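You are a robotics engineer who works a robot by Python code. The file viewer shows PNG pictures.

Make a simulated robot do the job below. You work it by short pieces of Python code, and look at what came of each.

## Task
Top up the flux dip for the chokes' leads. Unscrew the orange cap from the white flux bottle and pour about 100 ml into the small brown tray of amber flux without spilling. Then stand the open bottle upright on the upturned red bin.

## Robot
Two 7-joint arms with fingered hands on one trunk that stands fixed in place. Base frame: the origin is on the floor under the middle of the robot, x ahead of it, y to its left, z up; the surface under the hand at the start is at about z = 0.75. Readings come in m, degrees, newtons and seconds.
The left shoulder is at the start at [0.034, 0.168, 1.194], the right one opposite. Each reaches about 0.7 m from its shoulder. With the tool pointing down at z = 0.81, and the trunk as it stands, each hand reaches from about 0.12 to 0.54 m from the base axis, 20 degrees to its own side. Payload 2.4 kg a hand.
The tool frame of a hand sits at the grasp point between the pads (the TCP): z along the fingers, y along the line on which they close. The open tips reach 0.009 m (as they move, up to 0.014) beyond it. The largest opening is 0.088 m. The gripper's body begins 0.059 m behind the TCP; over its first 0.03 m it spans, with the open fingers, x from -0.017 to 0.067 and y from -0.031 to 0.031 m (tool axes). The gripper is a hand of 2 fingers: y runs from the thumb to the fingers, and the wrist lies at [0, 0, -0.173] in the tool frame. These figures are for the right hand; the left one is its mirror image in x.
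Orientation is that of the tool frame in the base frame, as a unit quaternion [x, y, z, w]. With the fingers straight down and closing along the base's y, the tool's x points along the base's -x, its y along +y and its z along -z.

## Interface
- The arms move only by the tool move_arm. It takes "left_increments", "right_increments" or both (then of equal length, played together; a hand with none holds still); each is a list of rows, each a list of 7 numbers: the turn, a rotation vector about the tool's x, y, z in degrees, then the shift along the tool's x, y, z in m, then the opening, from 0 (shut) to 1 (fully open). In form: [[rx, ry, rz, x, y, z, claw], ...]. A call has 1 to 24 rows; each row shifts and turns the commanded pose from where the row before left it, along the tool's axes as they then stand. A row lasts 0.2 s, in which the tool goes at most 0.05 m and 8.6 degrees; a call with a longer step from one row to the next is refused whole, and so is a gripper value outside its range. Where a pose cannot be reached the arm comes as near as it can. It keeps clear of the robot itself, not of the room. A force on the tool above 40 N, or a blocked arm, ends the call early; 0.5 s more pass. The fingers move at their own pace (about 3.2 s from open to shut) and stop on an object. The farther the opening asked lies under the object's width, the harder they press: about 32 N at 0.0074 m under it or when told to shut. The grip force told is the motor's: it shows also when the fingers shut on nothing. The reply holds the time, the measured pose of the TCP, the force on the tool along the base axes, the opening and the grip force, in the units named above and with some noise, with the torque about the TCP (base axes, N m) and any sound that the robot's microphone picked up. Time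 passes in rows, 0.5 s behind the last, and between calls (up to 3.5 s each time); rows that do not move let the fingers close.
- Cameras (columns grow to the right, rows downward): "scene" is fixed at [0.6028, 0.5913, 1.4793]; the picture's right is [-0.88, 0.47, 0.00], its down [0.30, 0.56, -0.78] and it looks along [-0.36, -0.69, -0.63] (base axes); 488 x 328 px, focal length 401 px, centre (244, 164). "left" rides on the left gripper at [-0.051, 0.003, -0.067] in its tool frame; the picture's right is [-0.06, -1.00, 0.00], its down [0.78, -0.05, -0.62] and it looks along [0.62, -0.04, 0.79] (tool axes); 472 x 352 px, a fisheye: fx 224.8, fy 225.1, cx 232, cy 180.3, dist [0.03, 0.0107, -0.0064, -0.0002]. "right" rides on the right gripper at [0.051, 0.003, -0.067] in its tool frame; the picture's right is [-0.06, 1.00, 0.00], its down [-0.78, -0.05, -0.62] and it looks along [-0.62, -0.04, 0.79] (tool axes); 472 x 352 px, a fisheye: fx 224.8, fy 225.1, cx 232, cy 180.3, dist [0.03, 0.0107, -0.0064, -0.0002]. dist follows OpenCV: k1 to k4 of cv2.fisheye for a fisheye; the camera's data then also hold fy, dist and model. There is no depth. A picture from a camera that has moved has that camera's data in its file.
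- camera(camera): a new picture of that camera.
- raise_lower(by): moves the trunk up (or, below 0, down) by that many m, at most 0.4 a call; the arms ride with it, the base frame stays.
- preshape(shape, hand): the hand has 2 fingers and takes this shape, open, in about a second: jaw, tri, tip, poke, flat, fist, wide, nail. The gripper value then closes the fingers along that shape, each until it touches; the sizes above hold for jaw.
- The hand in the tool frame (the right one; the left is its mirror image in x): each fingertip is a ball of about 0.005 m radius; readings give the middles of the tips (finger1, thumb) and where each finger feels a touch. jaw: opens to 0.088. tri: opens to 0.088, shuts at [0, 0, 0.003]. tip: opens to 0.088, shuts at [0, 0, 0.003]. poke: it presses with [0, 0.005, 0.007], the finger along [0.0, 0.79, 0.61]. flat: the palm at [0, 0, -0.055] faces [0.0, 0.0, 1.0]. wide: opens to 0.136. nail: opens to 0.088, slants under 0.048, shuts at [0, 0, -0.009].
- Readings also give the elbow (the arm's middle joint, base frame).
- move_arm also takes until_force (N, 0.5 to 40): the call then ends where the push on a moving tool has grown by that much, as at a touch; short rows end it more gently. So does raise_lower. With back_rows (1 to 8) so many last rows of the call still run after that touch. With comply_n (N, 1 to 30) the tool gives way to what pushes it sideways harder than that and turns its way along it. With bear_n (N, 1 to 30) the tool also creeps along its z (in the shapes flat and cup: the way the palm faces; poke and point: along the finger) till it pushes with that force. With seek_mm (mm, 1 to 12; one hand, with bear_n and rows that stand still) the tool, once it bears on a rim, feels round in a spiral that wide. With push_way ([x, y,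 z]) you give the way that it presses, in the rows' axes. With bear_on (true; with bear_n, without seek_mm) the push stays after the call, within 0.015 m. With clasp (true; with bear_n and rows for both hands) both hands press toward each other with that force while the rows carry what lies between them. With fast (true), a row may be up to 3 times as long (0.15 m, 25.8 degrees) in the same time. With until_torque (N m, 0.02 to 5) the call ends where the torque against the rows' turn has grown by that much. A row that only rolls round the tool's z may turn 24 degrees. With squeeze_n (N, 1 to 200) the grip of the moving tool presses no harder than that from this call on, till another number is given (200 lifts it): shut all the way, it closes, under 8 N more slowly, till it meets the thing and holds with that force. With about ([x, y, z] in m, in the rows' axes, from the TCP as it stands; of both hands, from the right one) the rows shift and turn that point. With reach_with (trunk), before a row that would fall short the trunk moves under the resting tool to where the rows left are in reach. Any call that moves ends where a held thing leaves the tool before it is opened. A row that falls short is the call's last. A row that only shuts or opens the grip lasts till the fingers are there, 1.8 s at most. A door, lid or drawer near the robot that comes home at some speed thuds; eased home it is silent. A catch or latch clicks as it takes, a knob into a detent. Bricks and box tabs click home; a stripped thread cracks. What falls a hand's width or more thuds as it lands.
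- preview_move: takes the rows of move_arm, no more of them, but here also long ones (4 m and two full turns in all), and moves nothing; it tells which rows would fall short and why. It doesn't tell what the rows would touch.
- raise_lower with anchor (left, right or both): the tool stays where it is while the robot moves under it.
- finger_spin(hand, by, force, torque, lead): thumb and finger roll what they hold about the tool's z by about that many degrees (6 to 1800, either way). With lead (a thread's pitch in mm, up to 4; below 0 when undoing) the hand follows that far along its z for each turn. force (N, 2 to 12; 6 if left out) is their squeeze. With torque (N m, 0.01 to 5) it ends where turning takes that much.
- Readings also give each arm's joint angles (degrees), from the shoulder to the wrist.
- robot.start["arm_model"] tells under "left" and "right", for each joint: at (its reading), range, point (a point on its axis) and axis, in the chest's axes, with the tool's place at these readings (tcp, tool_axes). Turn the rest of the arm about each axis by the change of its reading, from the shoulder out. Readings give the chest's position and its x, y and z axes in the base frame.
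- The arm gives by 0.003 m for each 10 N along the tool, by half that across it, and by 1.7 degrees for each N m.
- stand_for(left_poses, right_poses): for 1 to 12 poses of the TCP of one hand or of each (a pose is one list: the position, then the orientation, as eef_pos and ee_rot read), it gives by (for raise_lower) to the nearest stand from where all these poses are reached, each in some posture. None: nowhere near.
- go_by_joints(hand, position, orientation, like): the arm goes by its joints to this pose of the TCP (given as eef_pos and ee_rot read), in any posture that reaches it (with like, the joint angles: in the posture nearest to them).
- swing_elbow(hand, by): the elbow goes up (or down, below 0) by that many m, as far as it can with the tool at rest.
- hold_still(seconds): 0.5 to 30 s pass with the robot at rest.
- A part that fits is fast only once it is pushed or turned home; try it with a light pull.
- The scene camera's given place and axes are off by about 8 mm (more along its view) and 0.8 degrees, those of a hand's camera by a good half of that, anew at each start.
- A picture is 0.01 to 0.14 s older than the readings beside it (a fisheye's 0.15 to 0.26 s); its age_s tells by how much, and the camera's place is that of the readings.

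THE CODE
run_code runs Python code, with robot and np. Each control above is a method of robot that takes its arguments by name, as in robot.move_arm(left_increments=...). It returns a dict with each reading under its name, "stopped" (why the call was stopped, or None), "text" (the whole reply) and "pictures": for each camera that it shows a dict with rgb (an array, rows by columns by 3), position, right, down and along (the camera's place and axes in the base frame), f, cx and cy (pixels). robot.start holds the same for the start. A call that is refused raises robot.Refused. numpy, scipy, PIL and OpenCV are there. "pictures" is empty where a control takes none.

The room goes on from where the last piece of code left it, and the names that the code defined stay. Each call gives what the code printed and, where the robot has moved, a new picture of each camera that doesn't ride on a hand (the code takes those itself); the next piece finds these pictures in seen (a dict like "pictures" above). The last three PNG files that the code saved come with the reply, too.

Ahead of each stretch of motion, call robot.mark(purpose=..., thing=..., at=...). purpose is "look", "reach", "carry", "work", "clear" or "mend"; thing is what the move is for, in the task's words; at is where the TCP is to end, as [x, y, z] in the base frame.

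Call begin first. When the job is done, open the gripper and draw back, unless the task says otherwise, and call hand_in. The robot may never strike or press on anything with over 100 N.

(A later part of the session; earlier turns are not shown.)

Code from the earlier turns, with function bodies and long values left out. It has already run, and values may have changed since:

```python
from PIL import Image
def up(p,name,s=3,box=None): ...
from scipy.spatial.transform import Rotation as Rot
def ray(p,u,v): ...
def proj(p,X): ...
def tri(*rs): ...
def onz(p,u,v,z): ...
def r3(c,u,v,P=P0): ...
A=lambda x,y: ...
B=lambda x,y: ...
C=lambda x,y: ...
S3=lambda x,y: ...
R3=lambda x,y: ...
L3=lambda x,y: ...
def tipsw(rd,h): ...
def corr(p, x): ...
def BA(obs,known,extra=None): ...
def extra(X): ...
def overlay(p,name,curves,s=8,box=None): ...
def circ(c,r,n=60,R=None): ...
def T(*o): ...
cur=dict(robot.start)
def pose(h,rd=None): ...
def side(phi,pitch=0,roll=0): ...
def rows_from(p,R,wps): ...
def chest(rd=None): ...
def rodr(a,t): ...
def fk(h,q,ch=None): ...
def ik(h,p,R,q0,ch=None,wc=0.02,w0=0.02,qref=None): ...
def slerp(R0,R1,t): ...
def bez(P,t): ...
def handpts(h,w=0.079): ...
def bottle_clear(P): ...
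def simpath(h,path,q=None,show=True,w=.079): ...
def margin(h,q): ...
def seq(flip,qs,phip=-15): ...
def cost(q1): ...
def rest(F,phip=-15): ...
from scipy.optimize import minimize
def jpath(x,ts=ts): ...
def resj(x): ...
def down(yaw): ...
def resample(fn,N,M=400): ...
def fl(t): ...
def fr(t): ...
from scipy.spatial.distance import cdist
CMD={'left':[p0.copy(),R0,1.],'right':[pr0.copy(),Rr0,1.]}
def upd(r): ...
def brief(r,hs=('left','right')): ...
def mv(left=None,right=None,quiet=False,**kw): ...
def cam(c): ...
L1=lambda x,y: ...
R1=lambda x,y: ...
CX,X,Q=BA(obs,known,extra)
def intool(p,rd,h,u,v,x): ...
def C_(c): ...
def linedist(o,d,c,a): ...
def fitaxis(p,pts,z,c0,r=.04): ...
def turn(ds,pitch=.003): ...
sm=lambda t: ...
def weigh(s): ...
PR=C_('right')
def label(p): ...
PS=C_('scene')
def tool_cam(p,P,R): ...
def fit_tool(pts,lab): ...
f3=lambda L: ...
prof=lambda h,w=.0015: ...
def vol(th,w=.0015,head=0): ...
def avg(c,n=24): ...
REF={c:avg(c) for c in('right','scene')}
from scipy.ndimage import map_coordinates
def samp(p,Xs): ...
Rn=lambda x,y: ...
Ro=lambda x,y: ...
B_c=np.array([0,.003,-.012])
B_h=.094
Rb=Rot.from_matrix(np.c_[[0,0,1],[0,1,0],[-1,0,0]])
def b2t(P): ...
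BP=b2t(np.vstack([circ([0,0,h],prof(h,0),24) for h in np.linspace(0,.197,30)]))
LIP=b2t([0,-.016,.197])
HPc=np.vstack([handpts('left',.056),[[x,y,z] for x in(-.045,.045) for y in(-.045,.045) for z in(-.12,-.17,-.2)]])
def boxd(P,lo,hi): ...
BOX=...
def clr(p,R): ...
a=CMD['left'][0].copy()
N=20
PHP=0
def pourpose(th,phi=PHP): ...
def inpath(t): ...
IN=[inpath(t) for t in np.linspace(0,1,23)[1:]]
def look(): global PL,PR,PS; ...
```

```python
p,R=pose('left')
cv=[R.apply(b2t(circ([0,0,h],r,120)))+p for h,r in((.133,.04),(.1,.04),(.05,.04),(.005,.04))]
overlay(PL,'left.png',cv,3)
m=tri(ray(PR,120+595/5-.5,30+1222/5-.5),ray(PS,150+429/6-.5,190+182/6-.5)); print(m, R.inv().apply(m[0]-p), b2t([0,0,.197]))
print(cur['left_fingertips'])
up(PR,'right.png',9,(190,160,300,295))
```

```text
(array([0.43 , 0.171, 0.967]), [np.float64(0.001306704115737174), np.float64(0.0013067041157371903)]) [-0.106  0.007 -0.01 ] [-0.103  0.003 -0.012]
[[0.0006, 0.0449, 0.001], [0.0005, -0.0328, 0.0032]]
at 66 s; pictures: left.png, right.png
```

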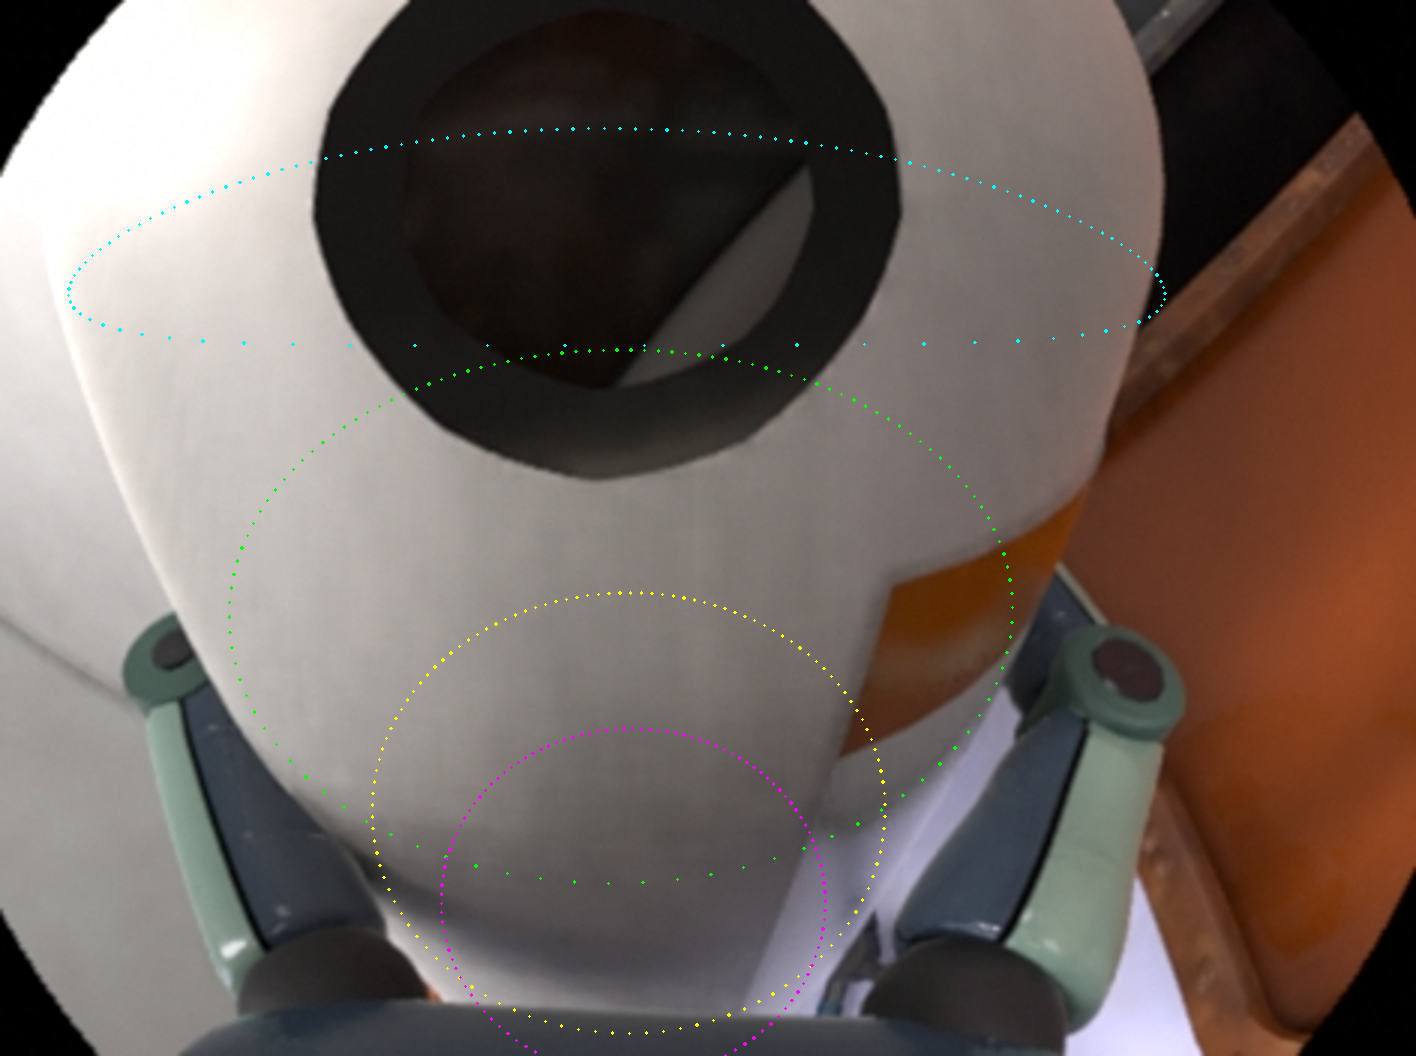

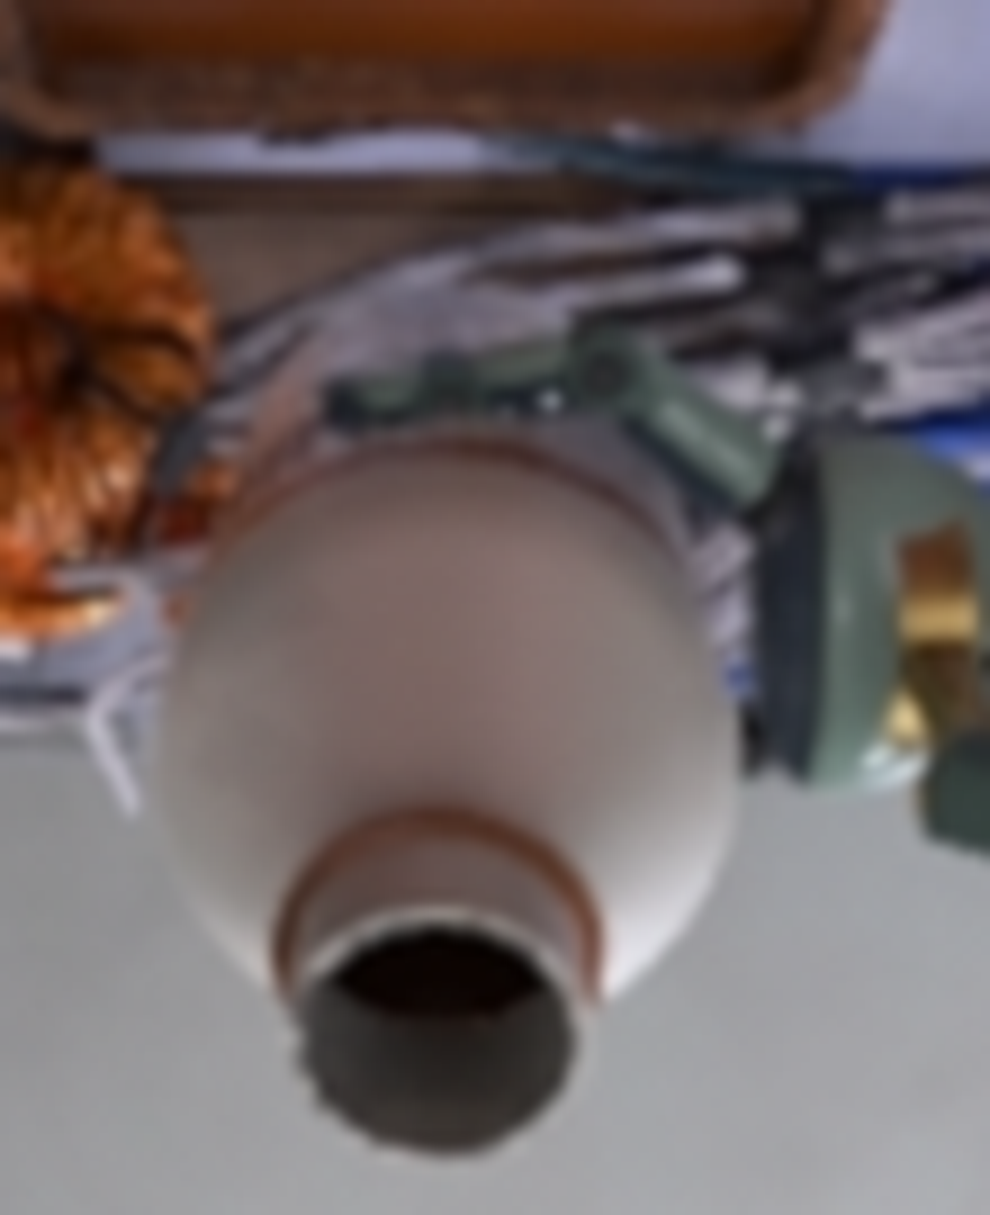

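```python
TH=55
def tilt(to,step=1.5,quiet=False):
    global TH
    n=max(1,int(np.ceil(abs(to-TH)/step))); r=mv([pourpose(t) for t in np.linspace(TH,to,n+1)[1:]],quiet=True); TH=to
    print('tilt',to,'t',r['time'],r['stopped'],cur['left_wrist_force'],cur['left_wrist_torque'],cur['left_grasp_force'],np.degrees((pose('left')[1]*CMD['left'][1].inv()).as_rotvec()).round(1),[l for l in r['text'].split('\n') if ':' not in l or 'sound' in l or 'hear' in l]); return r
robot.mark(purpose='work',thing='pour flux into the brown tray',at=pourpose(85)[0].tolist())
tilt(67)
PR=avg('right',8); up(PR,'right.png',6,(150,40,330,280))
```

```text
tilt 67 t 67.7 None [-0.5, -0.5, -4.4] [-0.14, -0.02, 0.01] 31.8 [-0.4 -0.1 -0.2] []
at 68 s; pictures: scene, right.png
```

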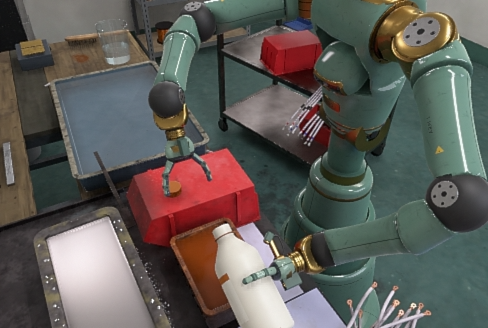

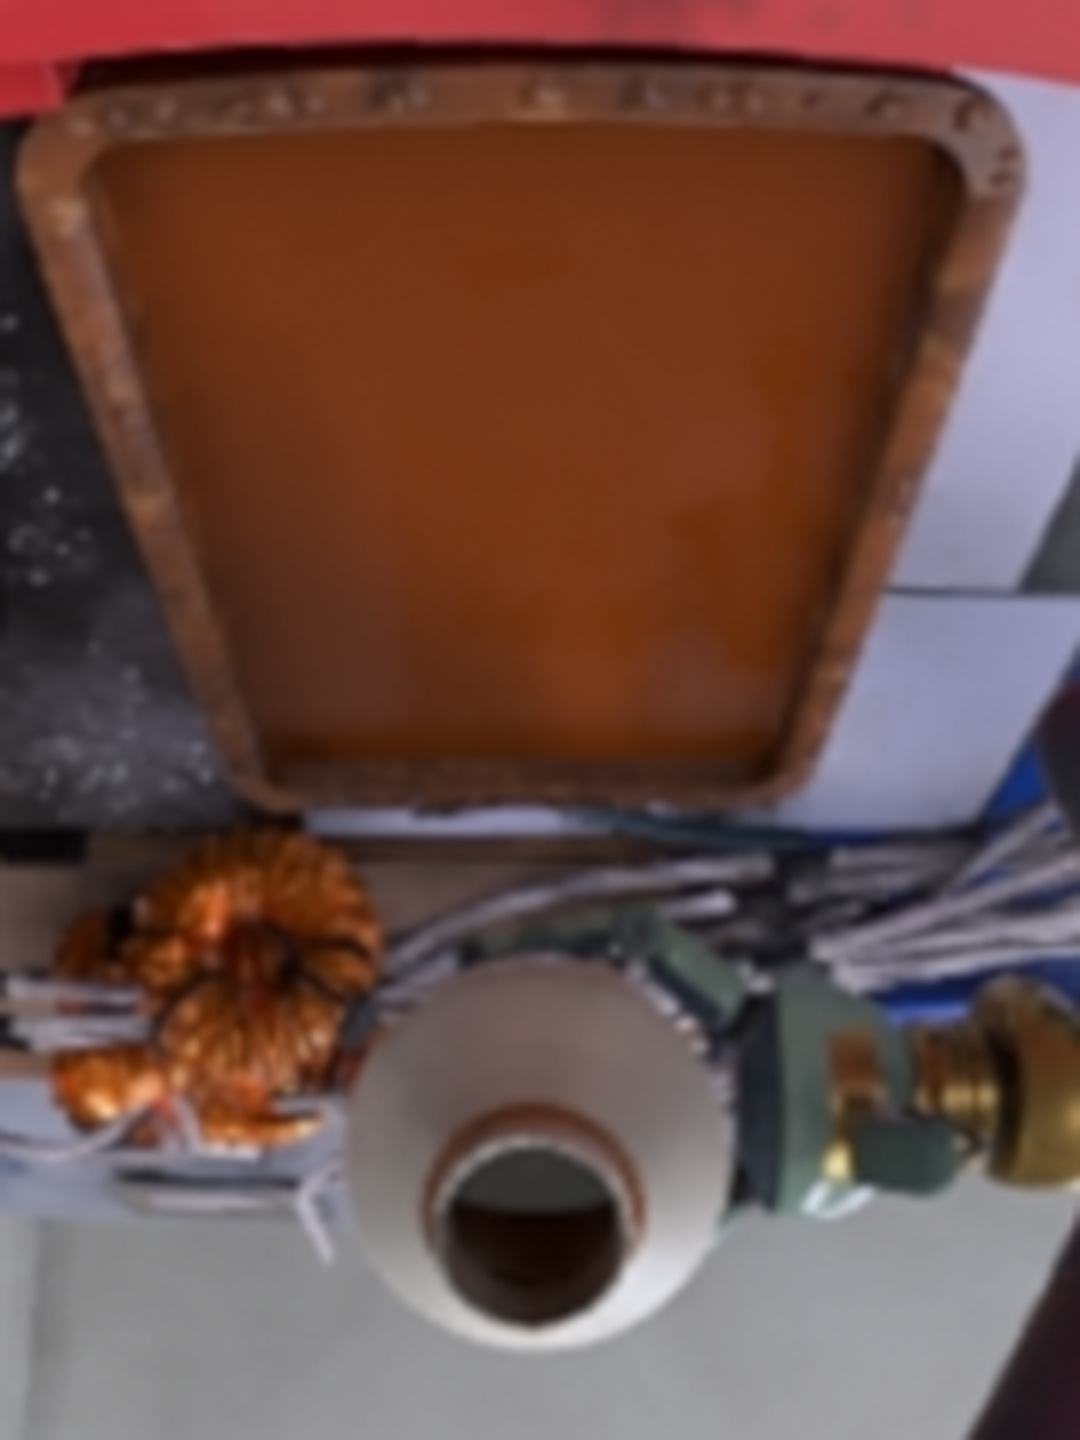

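```python
REF67=PR
tilt(73,1.2)
PR=avg('right',16); up(PR,'a.png',6,(150,40,330,280))
W1=[weigh(8)]
PR=avg('right',16); 
def bright(p,name,s,box,g=1.8):
    q={'rgb':np.clip(p['f32']*g,0,255).astype(np.uint8)}; up(q,name,s,box)
bright(PR,'right.png',9,(180,140,300,270))
```

```text
tilt 73 t 69.2 None [0.8, -0.1, -4.1] [-0.12, -0.1, 0.0] 32.1 [-0.1 -0.2 -0. ] []
weigh 8 t 77.8 [0.04, 0.05, -4.19] [0.01, 0.1, 0.13] [-0.13, -0.05, -0.01] 31.8 [[-0.0004, 0.0422, -0.0041], [0.0, -0.0336, -0.0056]] {}
at 78 s; pictures: scene, a.png, right.png
```

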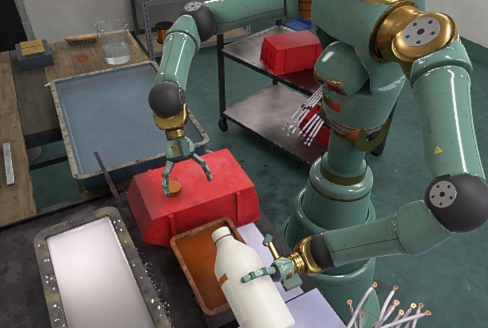

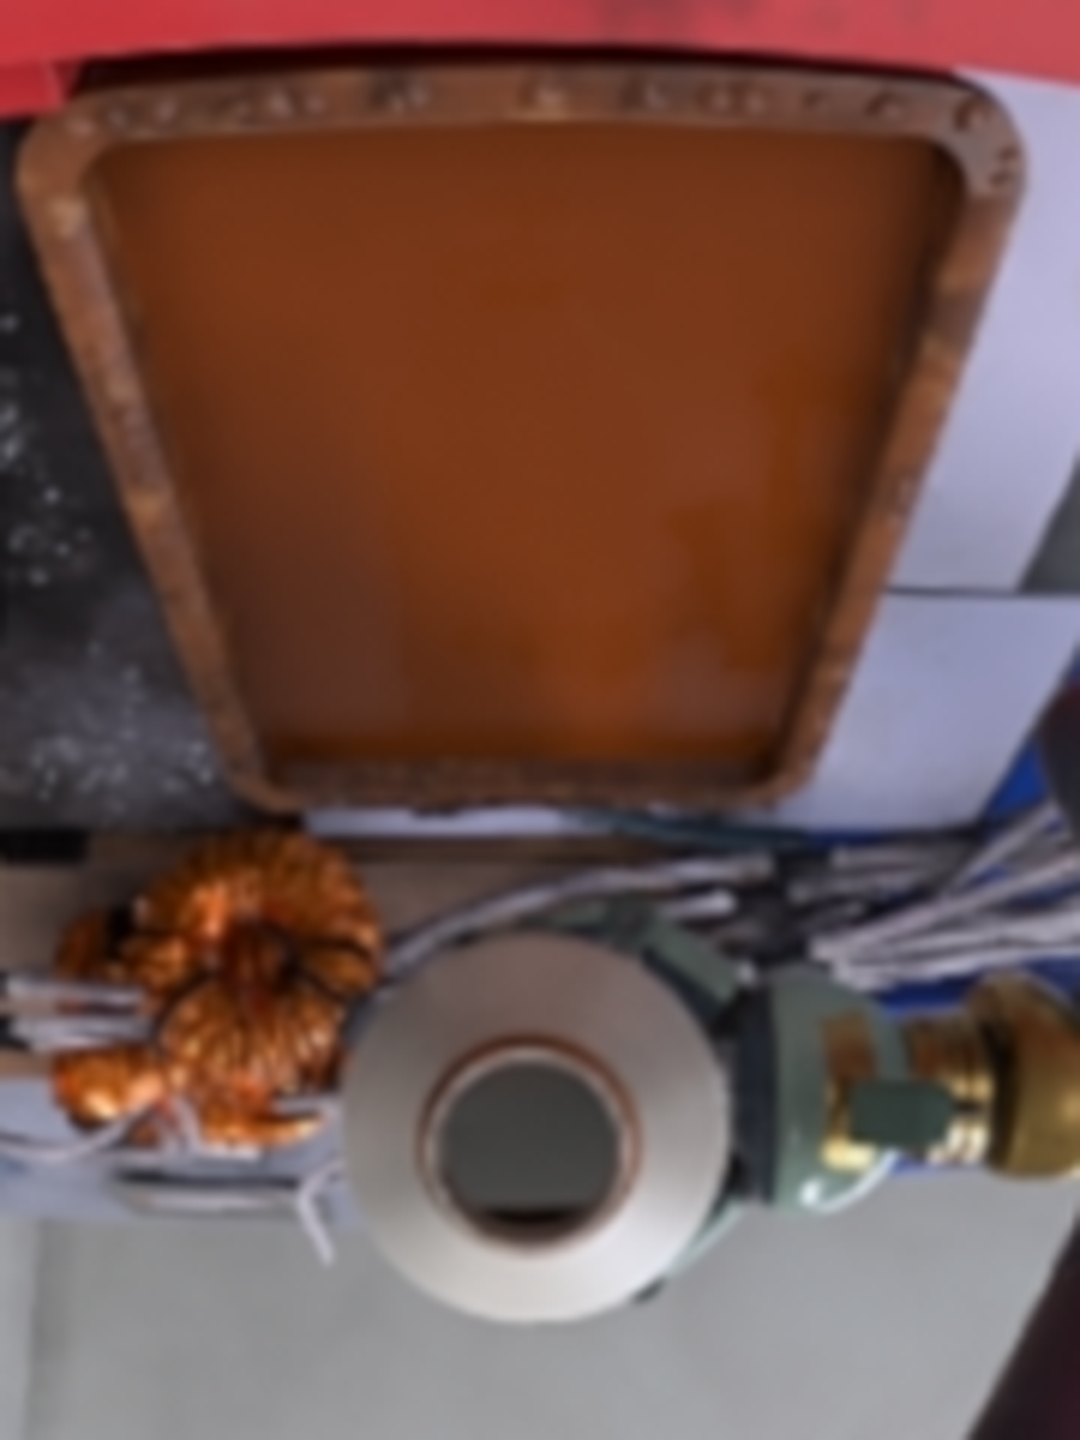

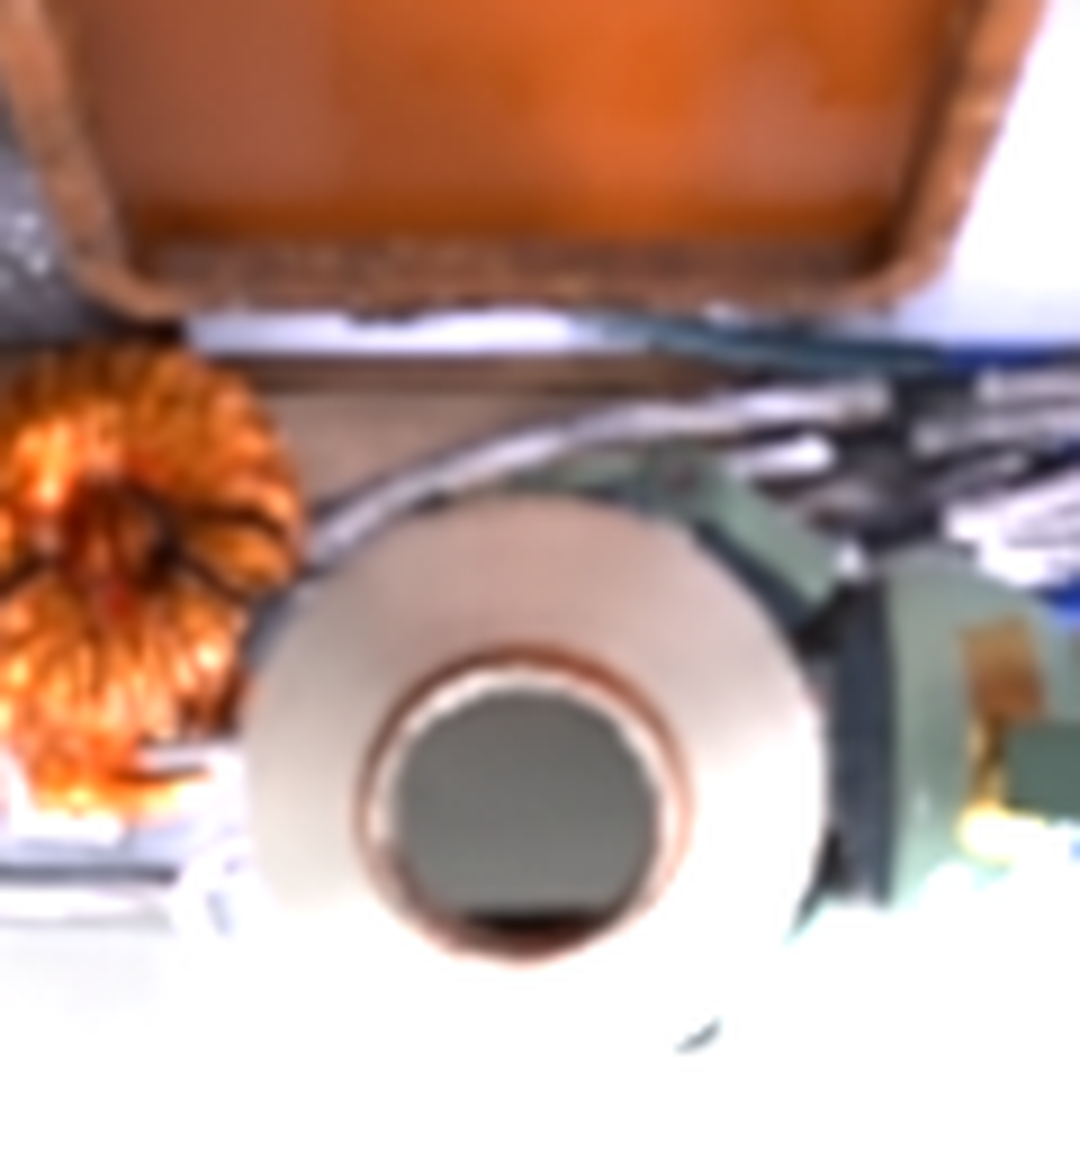

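```python
REF73=PR
def stream(p):
    a_=p['f32'][174:192,226:254]; b_=REF73['f32'][174:192,226:254]
    k=lambda im:((im[...,0]-im[...,2])/(im.sum(-1)+10)).mean(0)
    d=k(a_)-k(b_); return round(float(d.max()-np.median(d)),3)
SH=[]
for th in(77,78.5,80,81,82,83):
    tilt(th,1.0); PR=avg('right',6); s_=stream(PR); SH.append((th,PR)); print('  stream',s_)
    if s_>.035: break
Image.fromarray(np.hstack([np.clip(p['f32'][120:255,205:275]*1.4,0,255).astype(np.uint8) for _,p in SH])).resize((70*5*len(SH),135*5),Image.LANCZOS).save('a.png')
up(PR,'right.png',6,(150,40,330,280))
```

```text
tilt 77 t 78.9 None [-0.1, -0.1, -4.2] [-0.11, -0.05, 0.01] 32.0 [-0.1 -0.2 -0. ] []
  stream 0.002
tilt 78.5 t 79.7 None [-0.3, 0.1, -4.7] [-0.07, 0.0, -0.02] 31.8 [-0.3  0.  -0.2] []
  stream 0.002
tilt 80 t 80.5 None [0.4, 0.3, -3.6] [-0.12, -0.04, 0.0] 32.1 [-0.4 -0.  -0.1] []
  stream 0.003
tilt 81 t 81.1 None [0.1, 0.0, -3.2] [-0.11, -0.04, 0.01] 31.8 [-0.5 -0.1 -0.1] []
  stream 0.003
tilt 82 t 82.0 None [-0.4, 0.3, -4.0] [-0.04, -0.05, 0.01] 31.7 [-0.1  0.1 -0.1] []
  stream 0.151
at 82 s; pictures: scene, a.png, right.png
```

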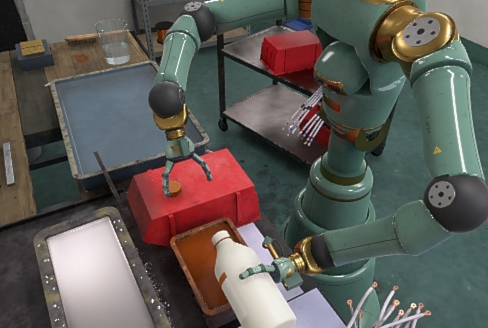

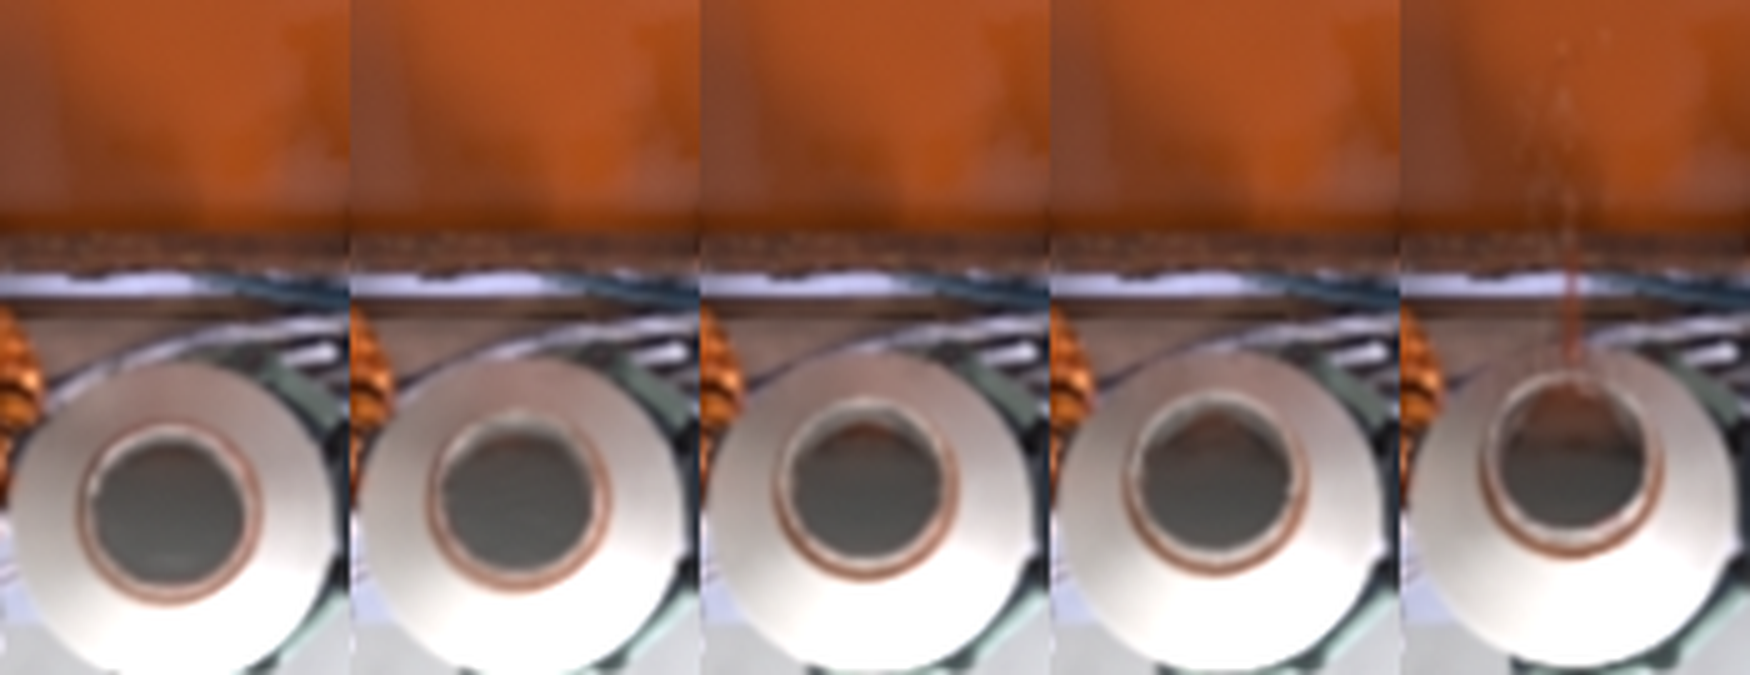

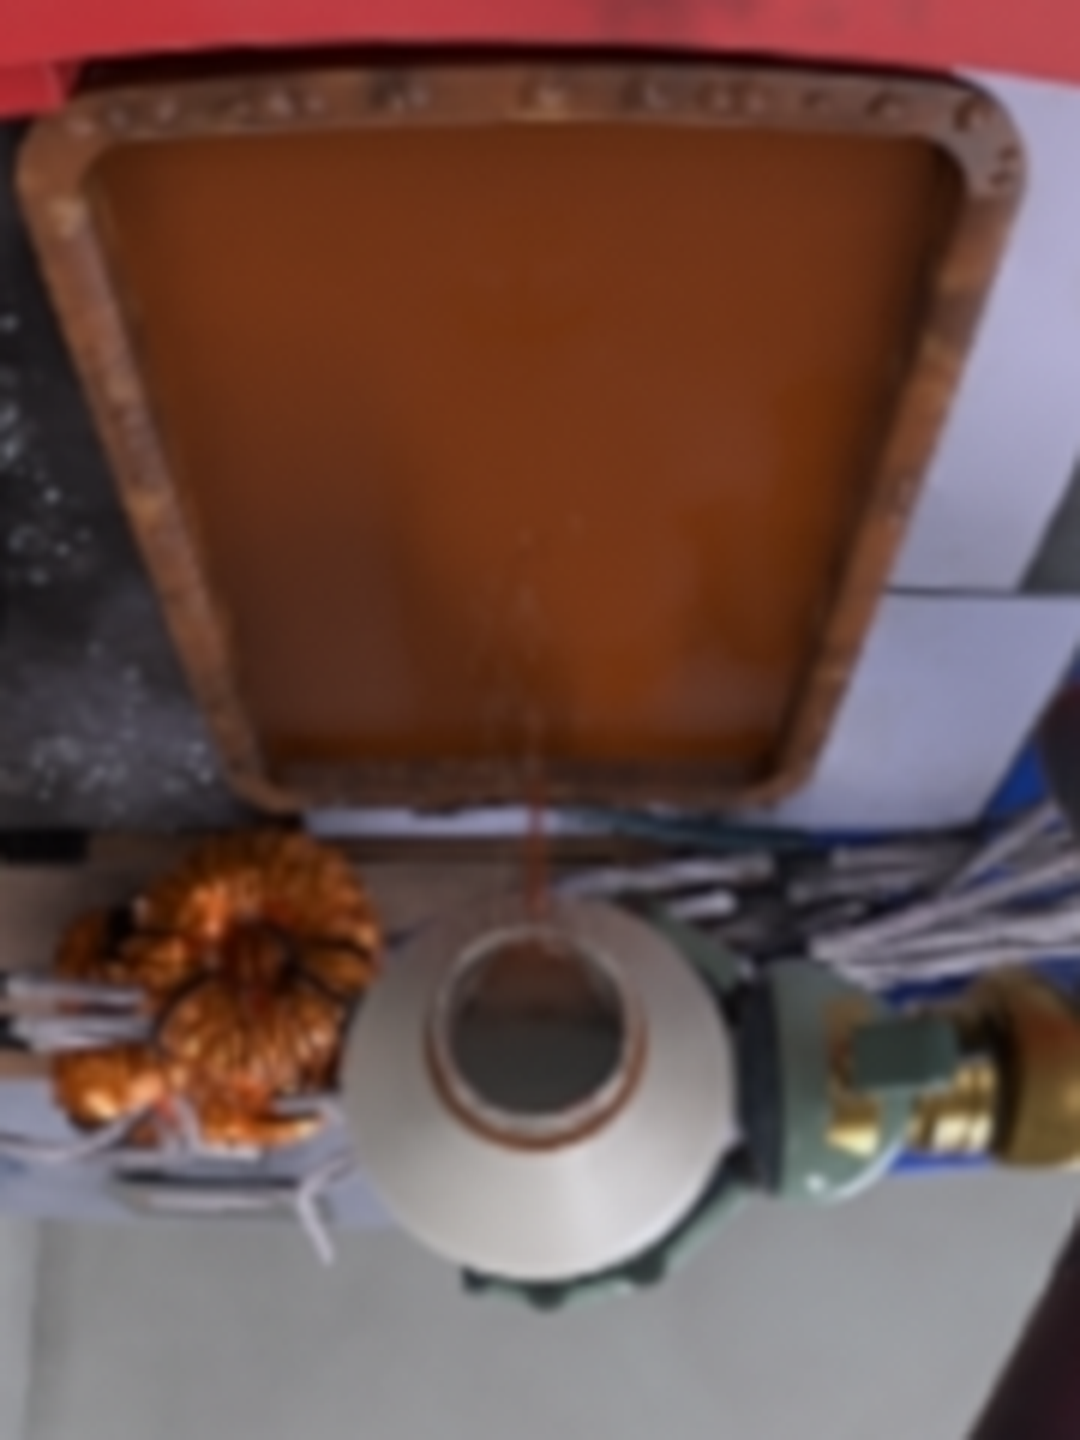

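```python
from scipy.ndimage import gaussian_filter
def level(p):
    # row of the flux edge on the far wall, against the rim's outer edge
    im=p['f32']; cols=np.r_[202:226,252:274]; a_=im[:,cols].mean(1); s=(a_[:,0]-a_[:,2])/a_.sum(1)
    vv=np.arange(160,176,.02); si=map_coordinates(s,[vv],order=3); i0=np.argmax(si[:int(11/.02)]); g=np.gradient(si); j=i0+np.argmin(g[i0:i0+int(3.5/.02)])
    b_=im[:,203:216,2].mean(1); v2=np.arange(172,177.5,.02); k=np.argmax(np.gradient(map_coordinates(b_,[v2],order=3)))
    return round(vv[j],2),round(vv[i0],2),round(v2[k],2)
def mouthpx(p):
    g=p['f32'].mean(-1); pt,R=pose('left',p.get('rd')); c=proj(p,R.apply(b2t([0,.002,.197]))+pt)[0]
    best=None; t=np.r_[np.linspace(0,2*np.pi,72)]
    gs=gaussian_filter(g,.5)
    def sc(x):
        f=lambda d:map_coordinates(gs,[x[1]+(x[3]+d)*np.sin(t),x[0]+(x[2]+d)*np.cos(t)],order=1)
        return -(f(1)-f(-1)).mean()
    cand=[[c[0]+du,c[1]+dv,15.3,15] for du in range(-3,4) for dv in range(-12,13)]
    x=min(cand,key=sc); x=minimize(sc,x,method='Nelder-Mead',options=dict(initial_simplex=np.array([x]+[np.array(x)+.5*np.eye(4)[i] for i in range(4)]))).x
    return x
def truetilt(p,pt,R):
    x=mouthpx(p); o,d=ray(p,x[0],x[1]); c=pt+R.apply([0,.005,-.012])
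    b_=(o-c)@d; tt=-b_-np.sqrt(b_*b_-((o-c)@(o-c)-.105**2)); m=o+tt*d-c
    return round(np.degrees(np.arccos(m[2]/.105)),2)
for th,p in SH:
    pt,R,_=pourpose(th); p['rd']={'left_eef_pos':pt,'left_ee_rot':R.as_quat()}; print(th,mouthpx(p),truetilt(p,pt,R),level(p))
print('mm per px',1/np.diff(proj(PR,[[.43,.238,.815],[.43,.238,.816]])[:,1]))
def status(n=8):
    global PR
    PR=avg('right',n); print('  true tilt',truetilt(PR,*CMD['left'][:2]),'level',[float(v) for v in level(PR)],'stream',stream(PR)); SH.append((TH,PR))
status()
weigh(3); status()
up(PR,'right.png',6,(150,40,330,280))
```

```text
77 [238.329 222.15   14.854  14.597] 76.0 (np.float64(165.84), np.float64(163.82), np.float64(174.46))
78.5 [238.206 219.364  14.851  14.081] 77.17 (np.float64(165.82), np.float64(163.82), np.float64(174.48))
80 [237.851 216.241  14.992  14.762] 78.51 (np.float64(165.8), np.float64(163.8), np.float64(174.46))
81 [237.757 214.812  15.079  14.667] 79.26 (np.float64(165.84), np.float64(163.8), np.float64(174.48))
82 [238.859 210.728  14.982  14.727] 81.39 (np.float64(165.84), np.float64(163.82), np.float64(174.48))
mm per px [1.67]
  true tilt 81.38 level [166.48, 164.48, 174.46] stream 0.123
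weigh 3 t 89.0 [-0.02, 0.11, -4.18] [0.11, -0.11, 0.1] [-0.08, -0.01, 0.0] 32.1 [[-0.0001, 0.0416, -0.0038], [0.0004, -0.0349, -0.0063]] {}
  true tilt 81.36 level [166.64, 164.74, 174.48] stream 0.018
at 89 s; pictures: scene, right.png
```

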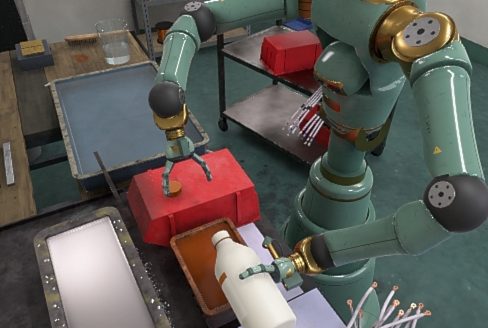

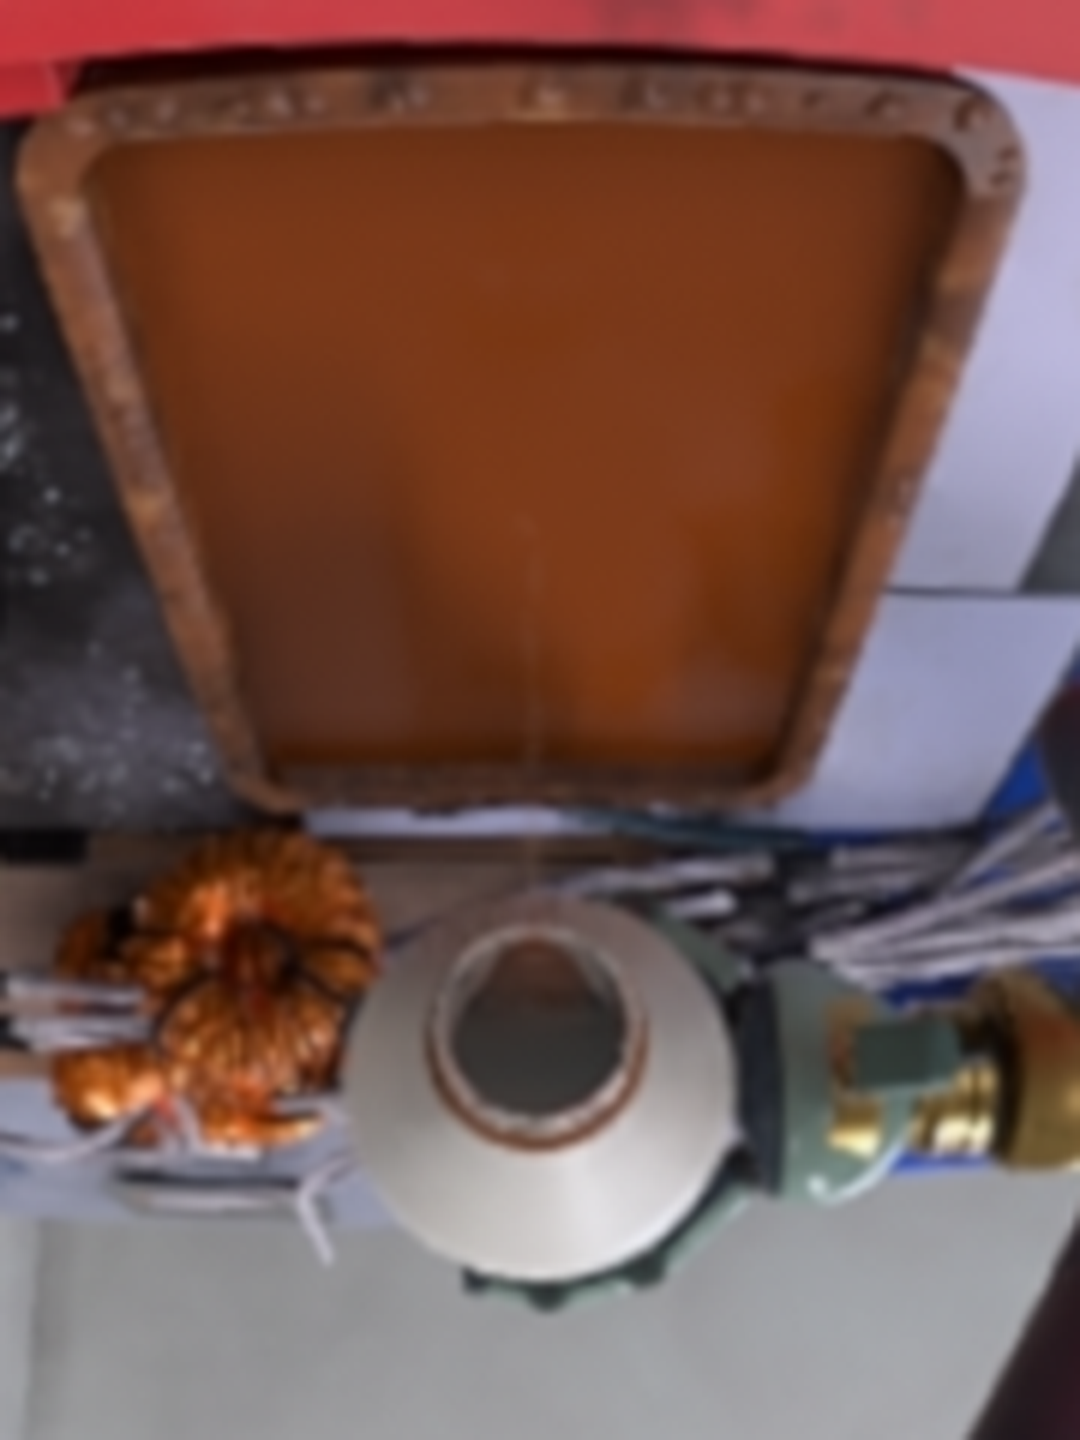

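```python
W2=[weigh(8)]; status(24)
def strip(ps,name):
    Image.fromarray(np.vstack([np.clip(p['f32'][155:182,185:290]*1.7,0,255).astype(np.uint8) for p in ps])).resize((105*12,27*12*len(ps)),Image.BICUBIC).save(name)
strip([REF73,PR],'a.png')
PS=avg('scene',4)
Image.fromarray(np.hstack([REF['scene']['rgb'][210:325,160:250],PS['rgb'][210:325,160:250]])).resize((180*9,115*9),Image.BICUBIC).save('b.png')
up(C_('left'),'left.png')
```

```text
weigh 8 t 100.8 [-0.05, -0.08, -4.0] [0.0, 0.08, 0.0] [-0.12, -0.03, 0.01] 32.0 [[-0.0006, 0.0419, -0.0032], [-0.0004, -0.0332, -0.006]] {}
  true tilt 81.24 level [166.8, 164.98, 174.46] stream 0.012
at 101 s; pictures: scene, a.png, b.png, left.png
```

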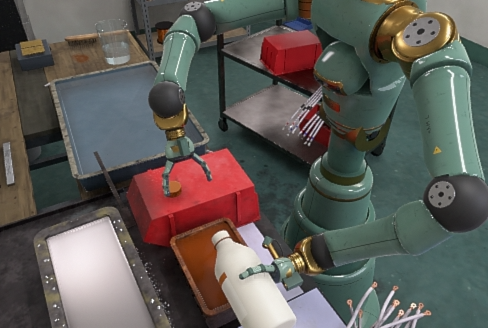

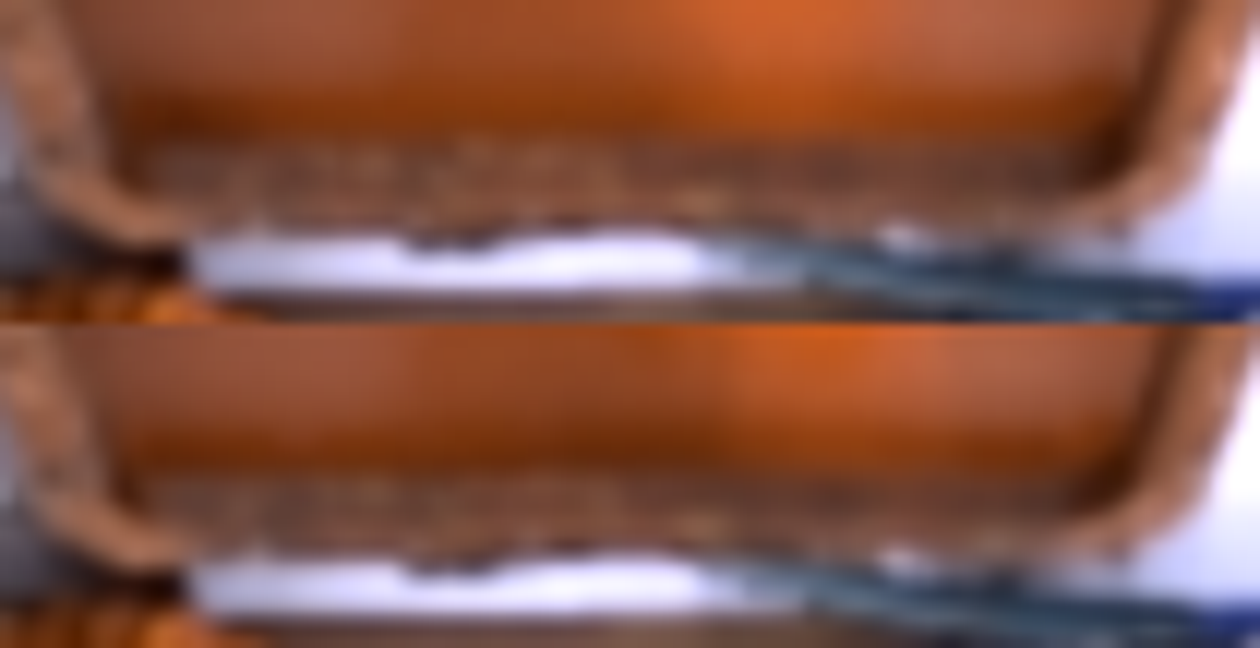

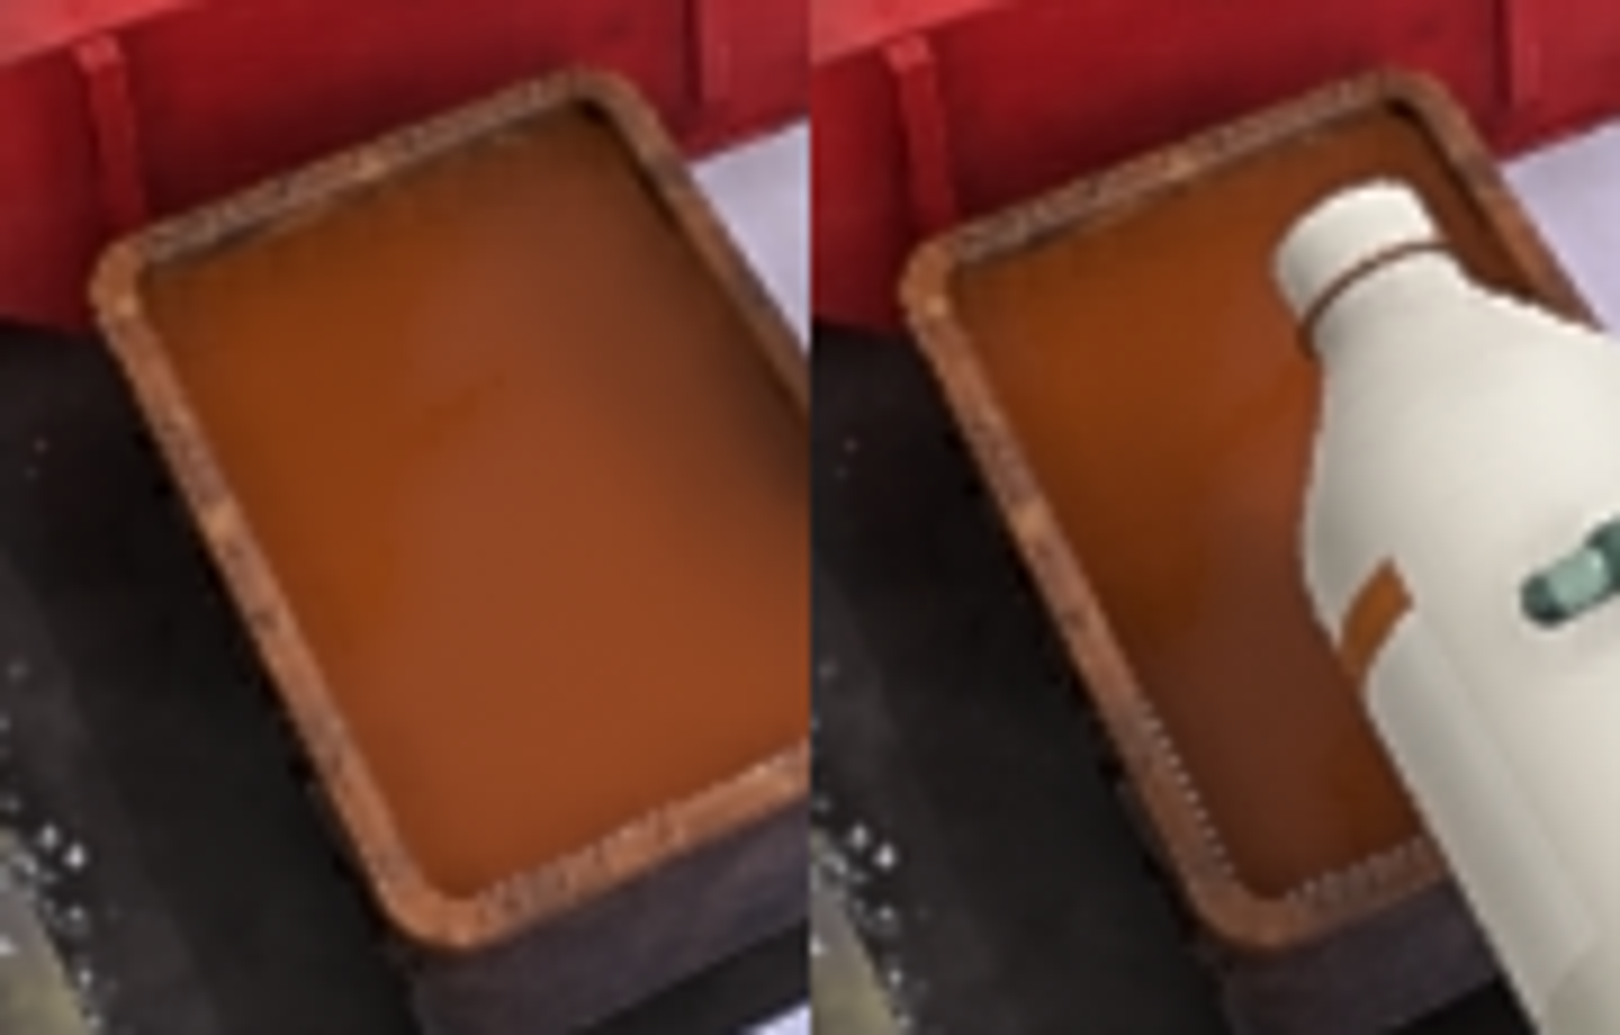

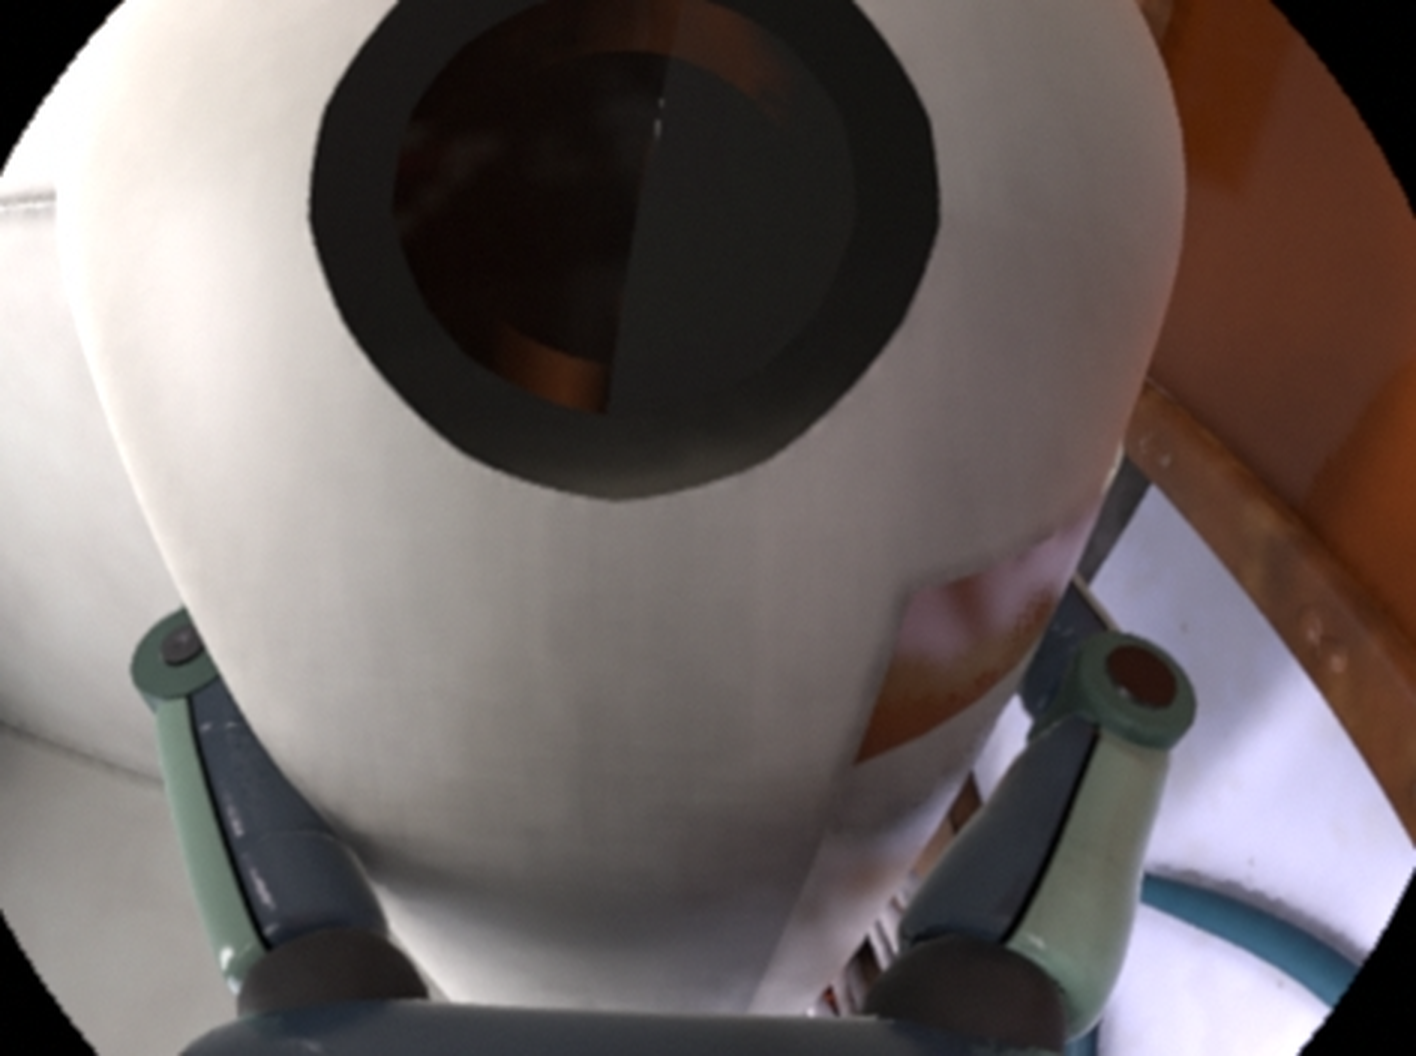

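```python
def level2(p):
    im=p['f32']; out=[]
    for cols in(np.r_[200:216],np.r_[264:276]):
        a_=im[:,cols].mean(1); s=(a_[:,0]-a_[:,2])/a_.sum(1)
        vv=np.arange(158,176,.02); si=map_coordinates(s,[vv],order=3); i0=np.argmax(si[:int(13/.02)]); g=np.gradient(si)
        out+=[vv[np.argmax(g[:i0])],vv[i0+np.argmin(g[i0:i0+175])]]
    return np.round(out,2)
def status(n=8):
    global PR
    PR=avg('right',n); print('  true tilt',truetilt(PR,*CMD['left'][:2]),'level',[float(v) for v in level(PR)],level2(PR),'stream',stream(PR)); SH.append((TH,PR))
print(level2(REF73),level2(PR)); PRa=PR; PSa=PS
tilt(83.5,.75); status()
weigh(2); status()
if level(PR)[0]<168.2:
    weigh(3); status()
if level(PR)[0]<168.3:
    W3=[weigh(12)]; status(24)
else:
    tilt(78,1.5); status(24)
strip([REF73,PRa,PR],'a.png'); up(PR,'right.png',6,(150,40,330,280)); PSb=avg('scene',4); PRb=PR
```

```text
[162.36 165.92 162.26 165.78] [163.6  166.74 163.52 166.94]
tilt 83.5 t 101.4 None [-0.9, -0.4, -4.7] [-0.08, -0.04, -0.02] 32.0 [-0.4  0.1 -0.1] []
  true tilt 82.85 level [166.8, 165.02, 174.46] [163.78 166.76 163.5  166.94] stream 0.186
weigh 2 t 103.8 [-0.08, -0.03, -3.97] [0.09, -0.04, 0.02] [-0.05, -0.04, -0.02] 32.4 [[0.0001, 0.0417, -0.0044], [-0.0001, -0.0338, -0.0066]] {}
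  true tilt 82.92 level [167.12, 165.5, 174.46] [164.62 167.04 163.82 167.2 ] stream 0.129
weigh 3 t 107.0 [0.16, 0.0, -3.82] [-0.01, 0.0, -0.02] [-0.08, -0.04, 0.03] 31.9 [[0.0003, 0.0418, -0.0038], [0.0002, -0.0343, -0.0057]] {}
  true tilt 82.85 level [167.42, 165.84, 174.46] [165.12 167.6  164.54 167.26] stream 0.036
weigh 12 t 119.3 [-0.02, 0.05, -3.85] [0.07, 0.05, -0.02] [-0.06, -0.03, 0.01] 32.2 [[0.0004, 0.0425, -0.004], [-0.0002, -0.0339, -0.006]] {}
  true tilt 82.98 level [167.78, 166.36, 174.44] [165.5  167.88 165.2  167.76] stream 0.031
at 119 s; pictures: scene, a.png, right.png
```

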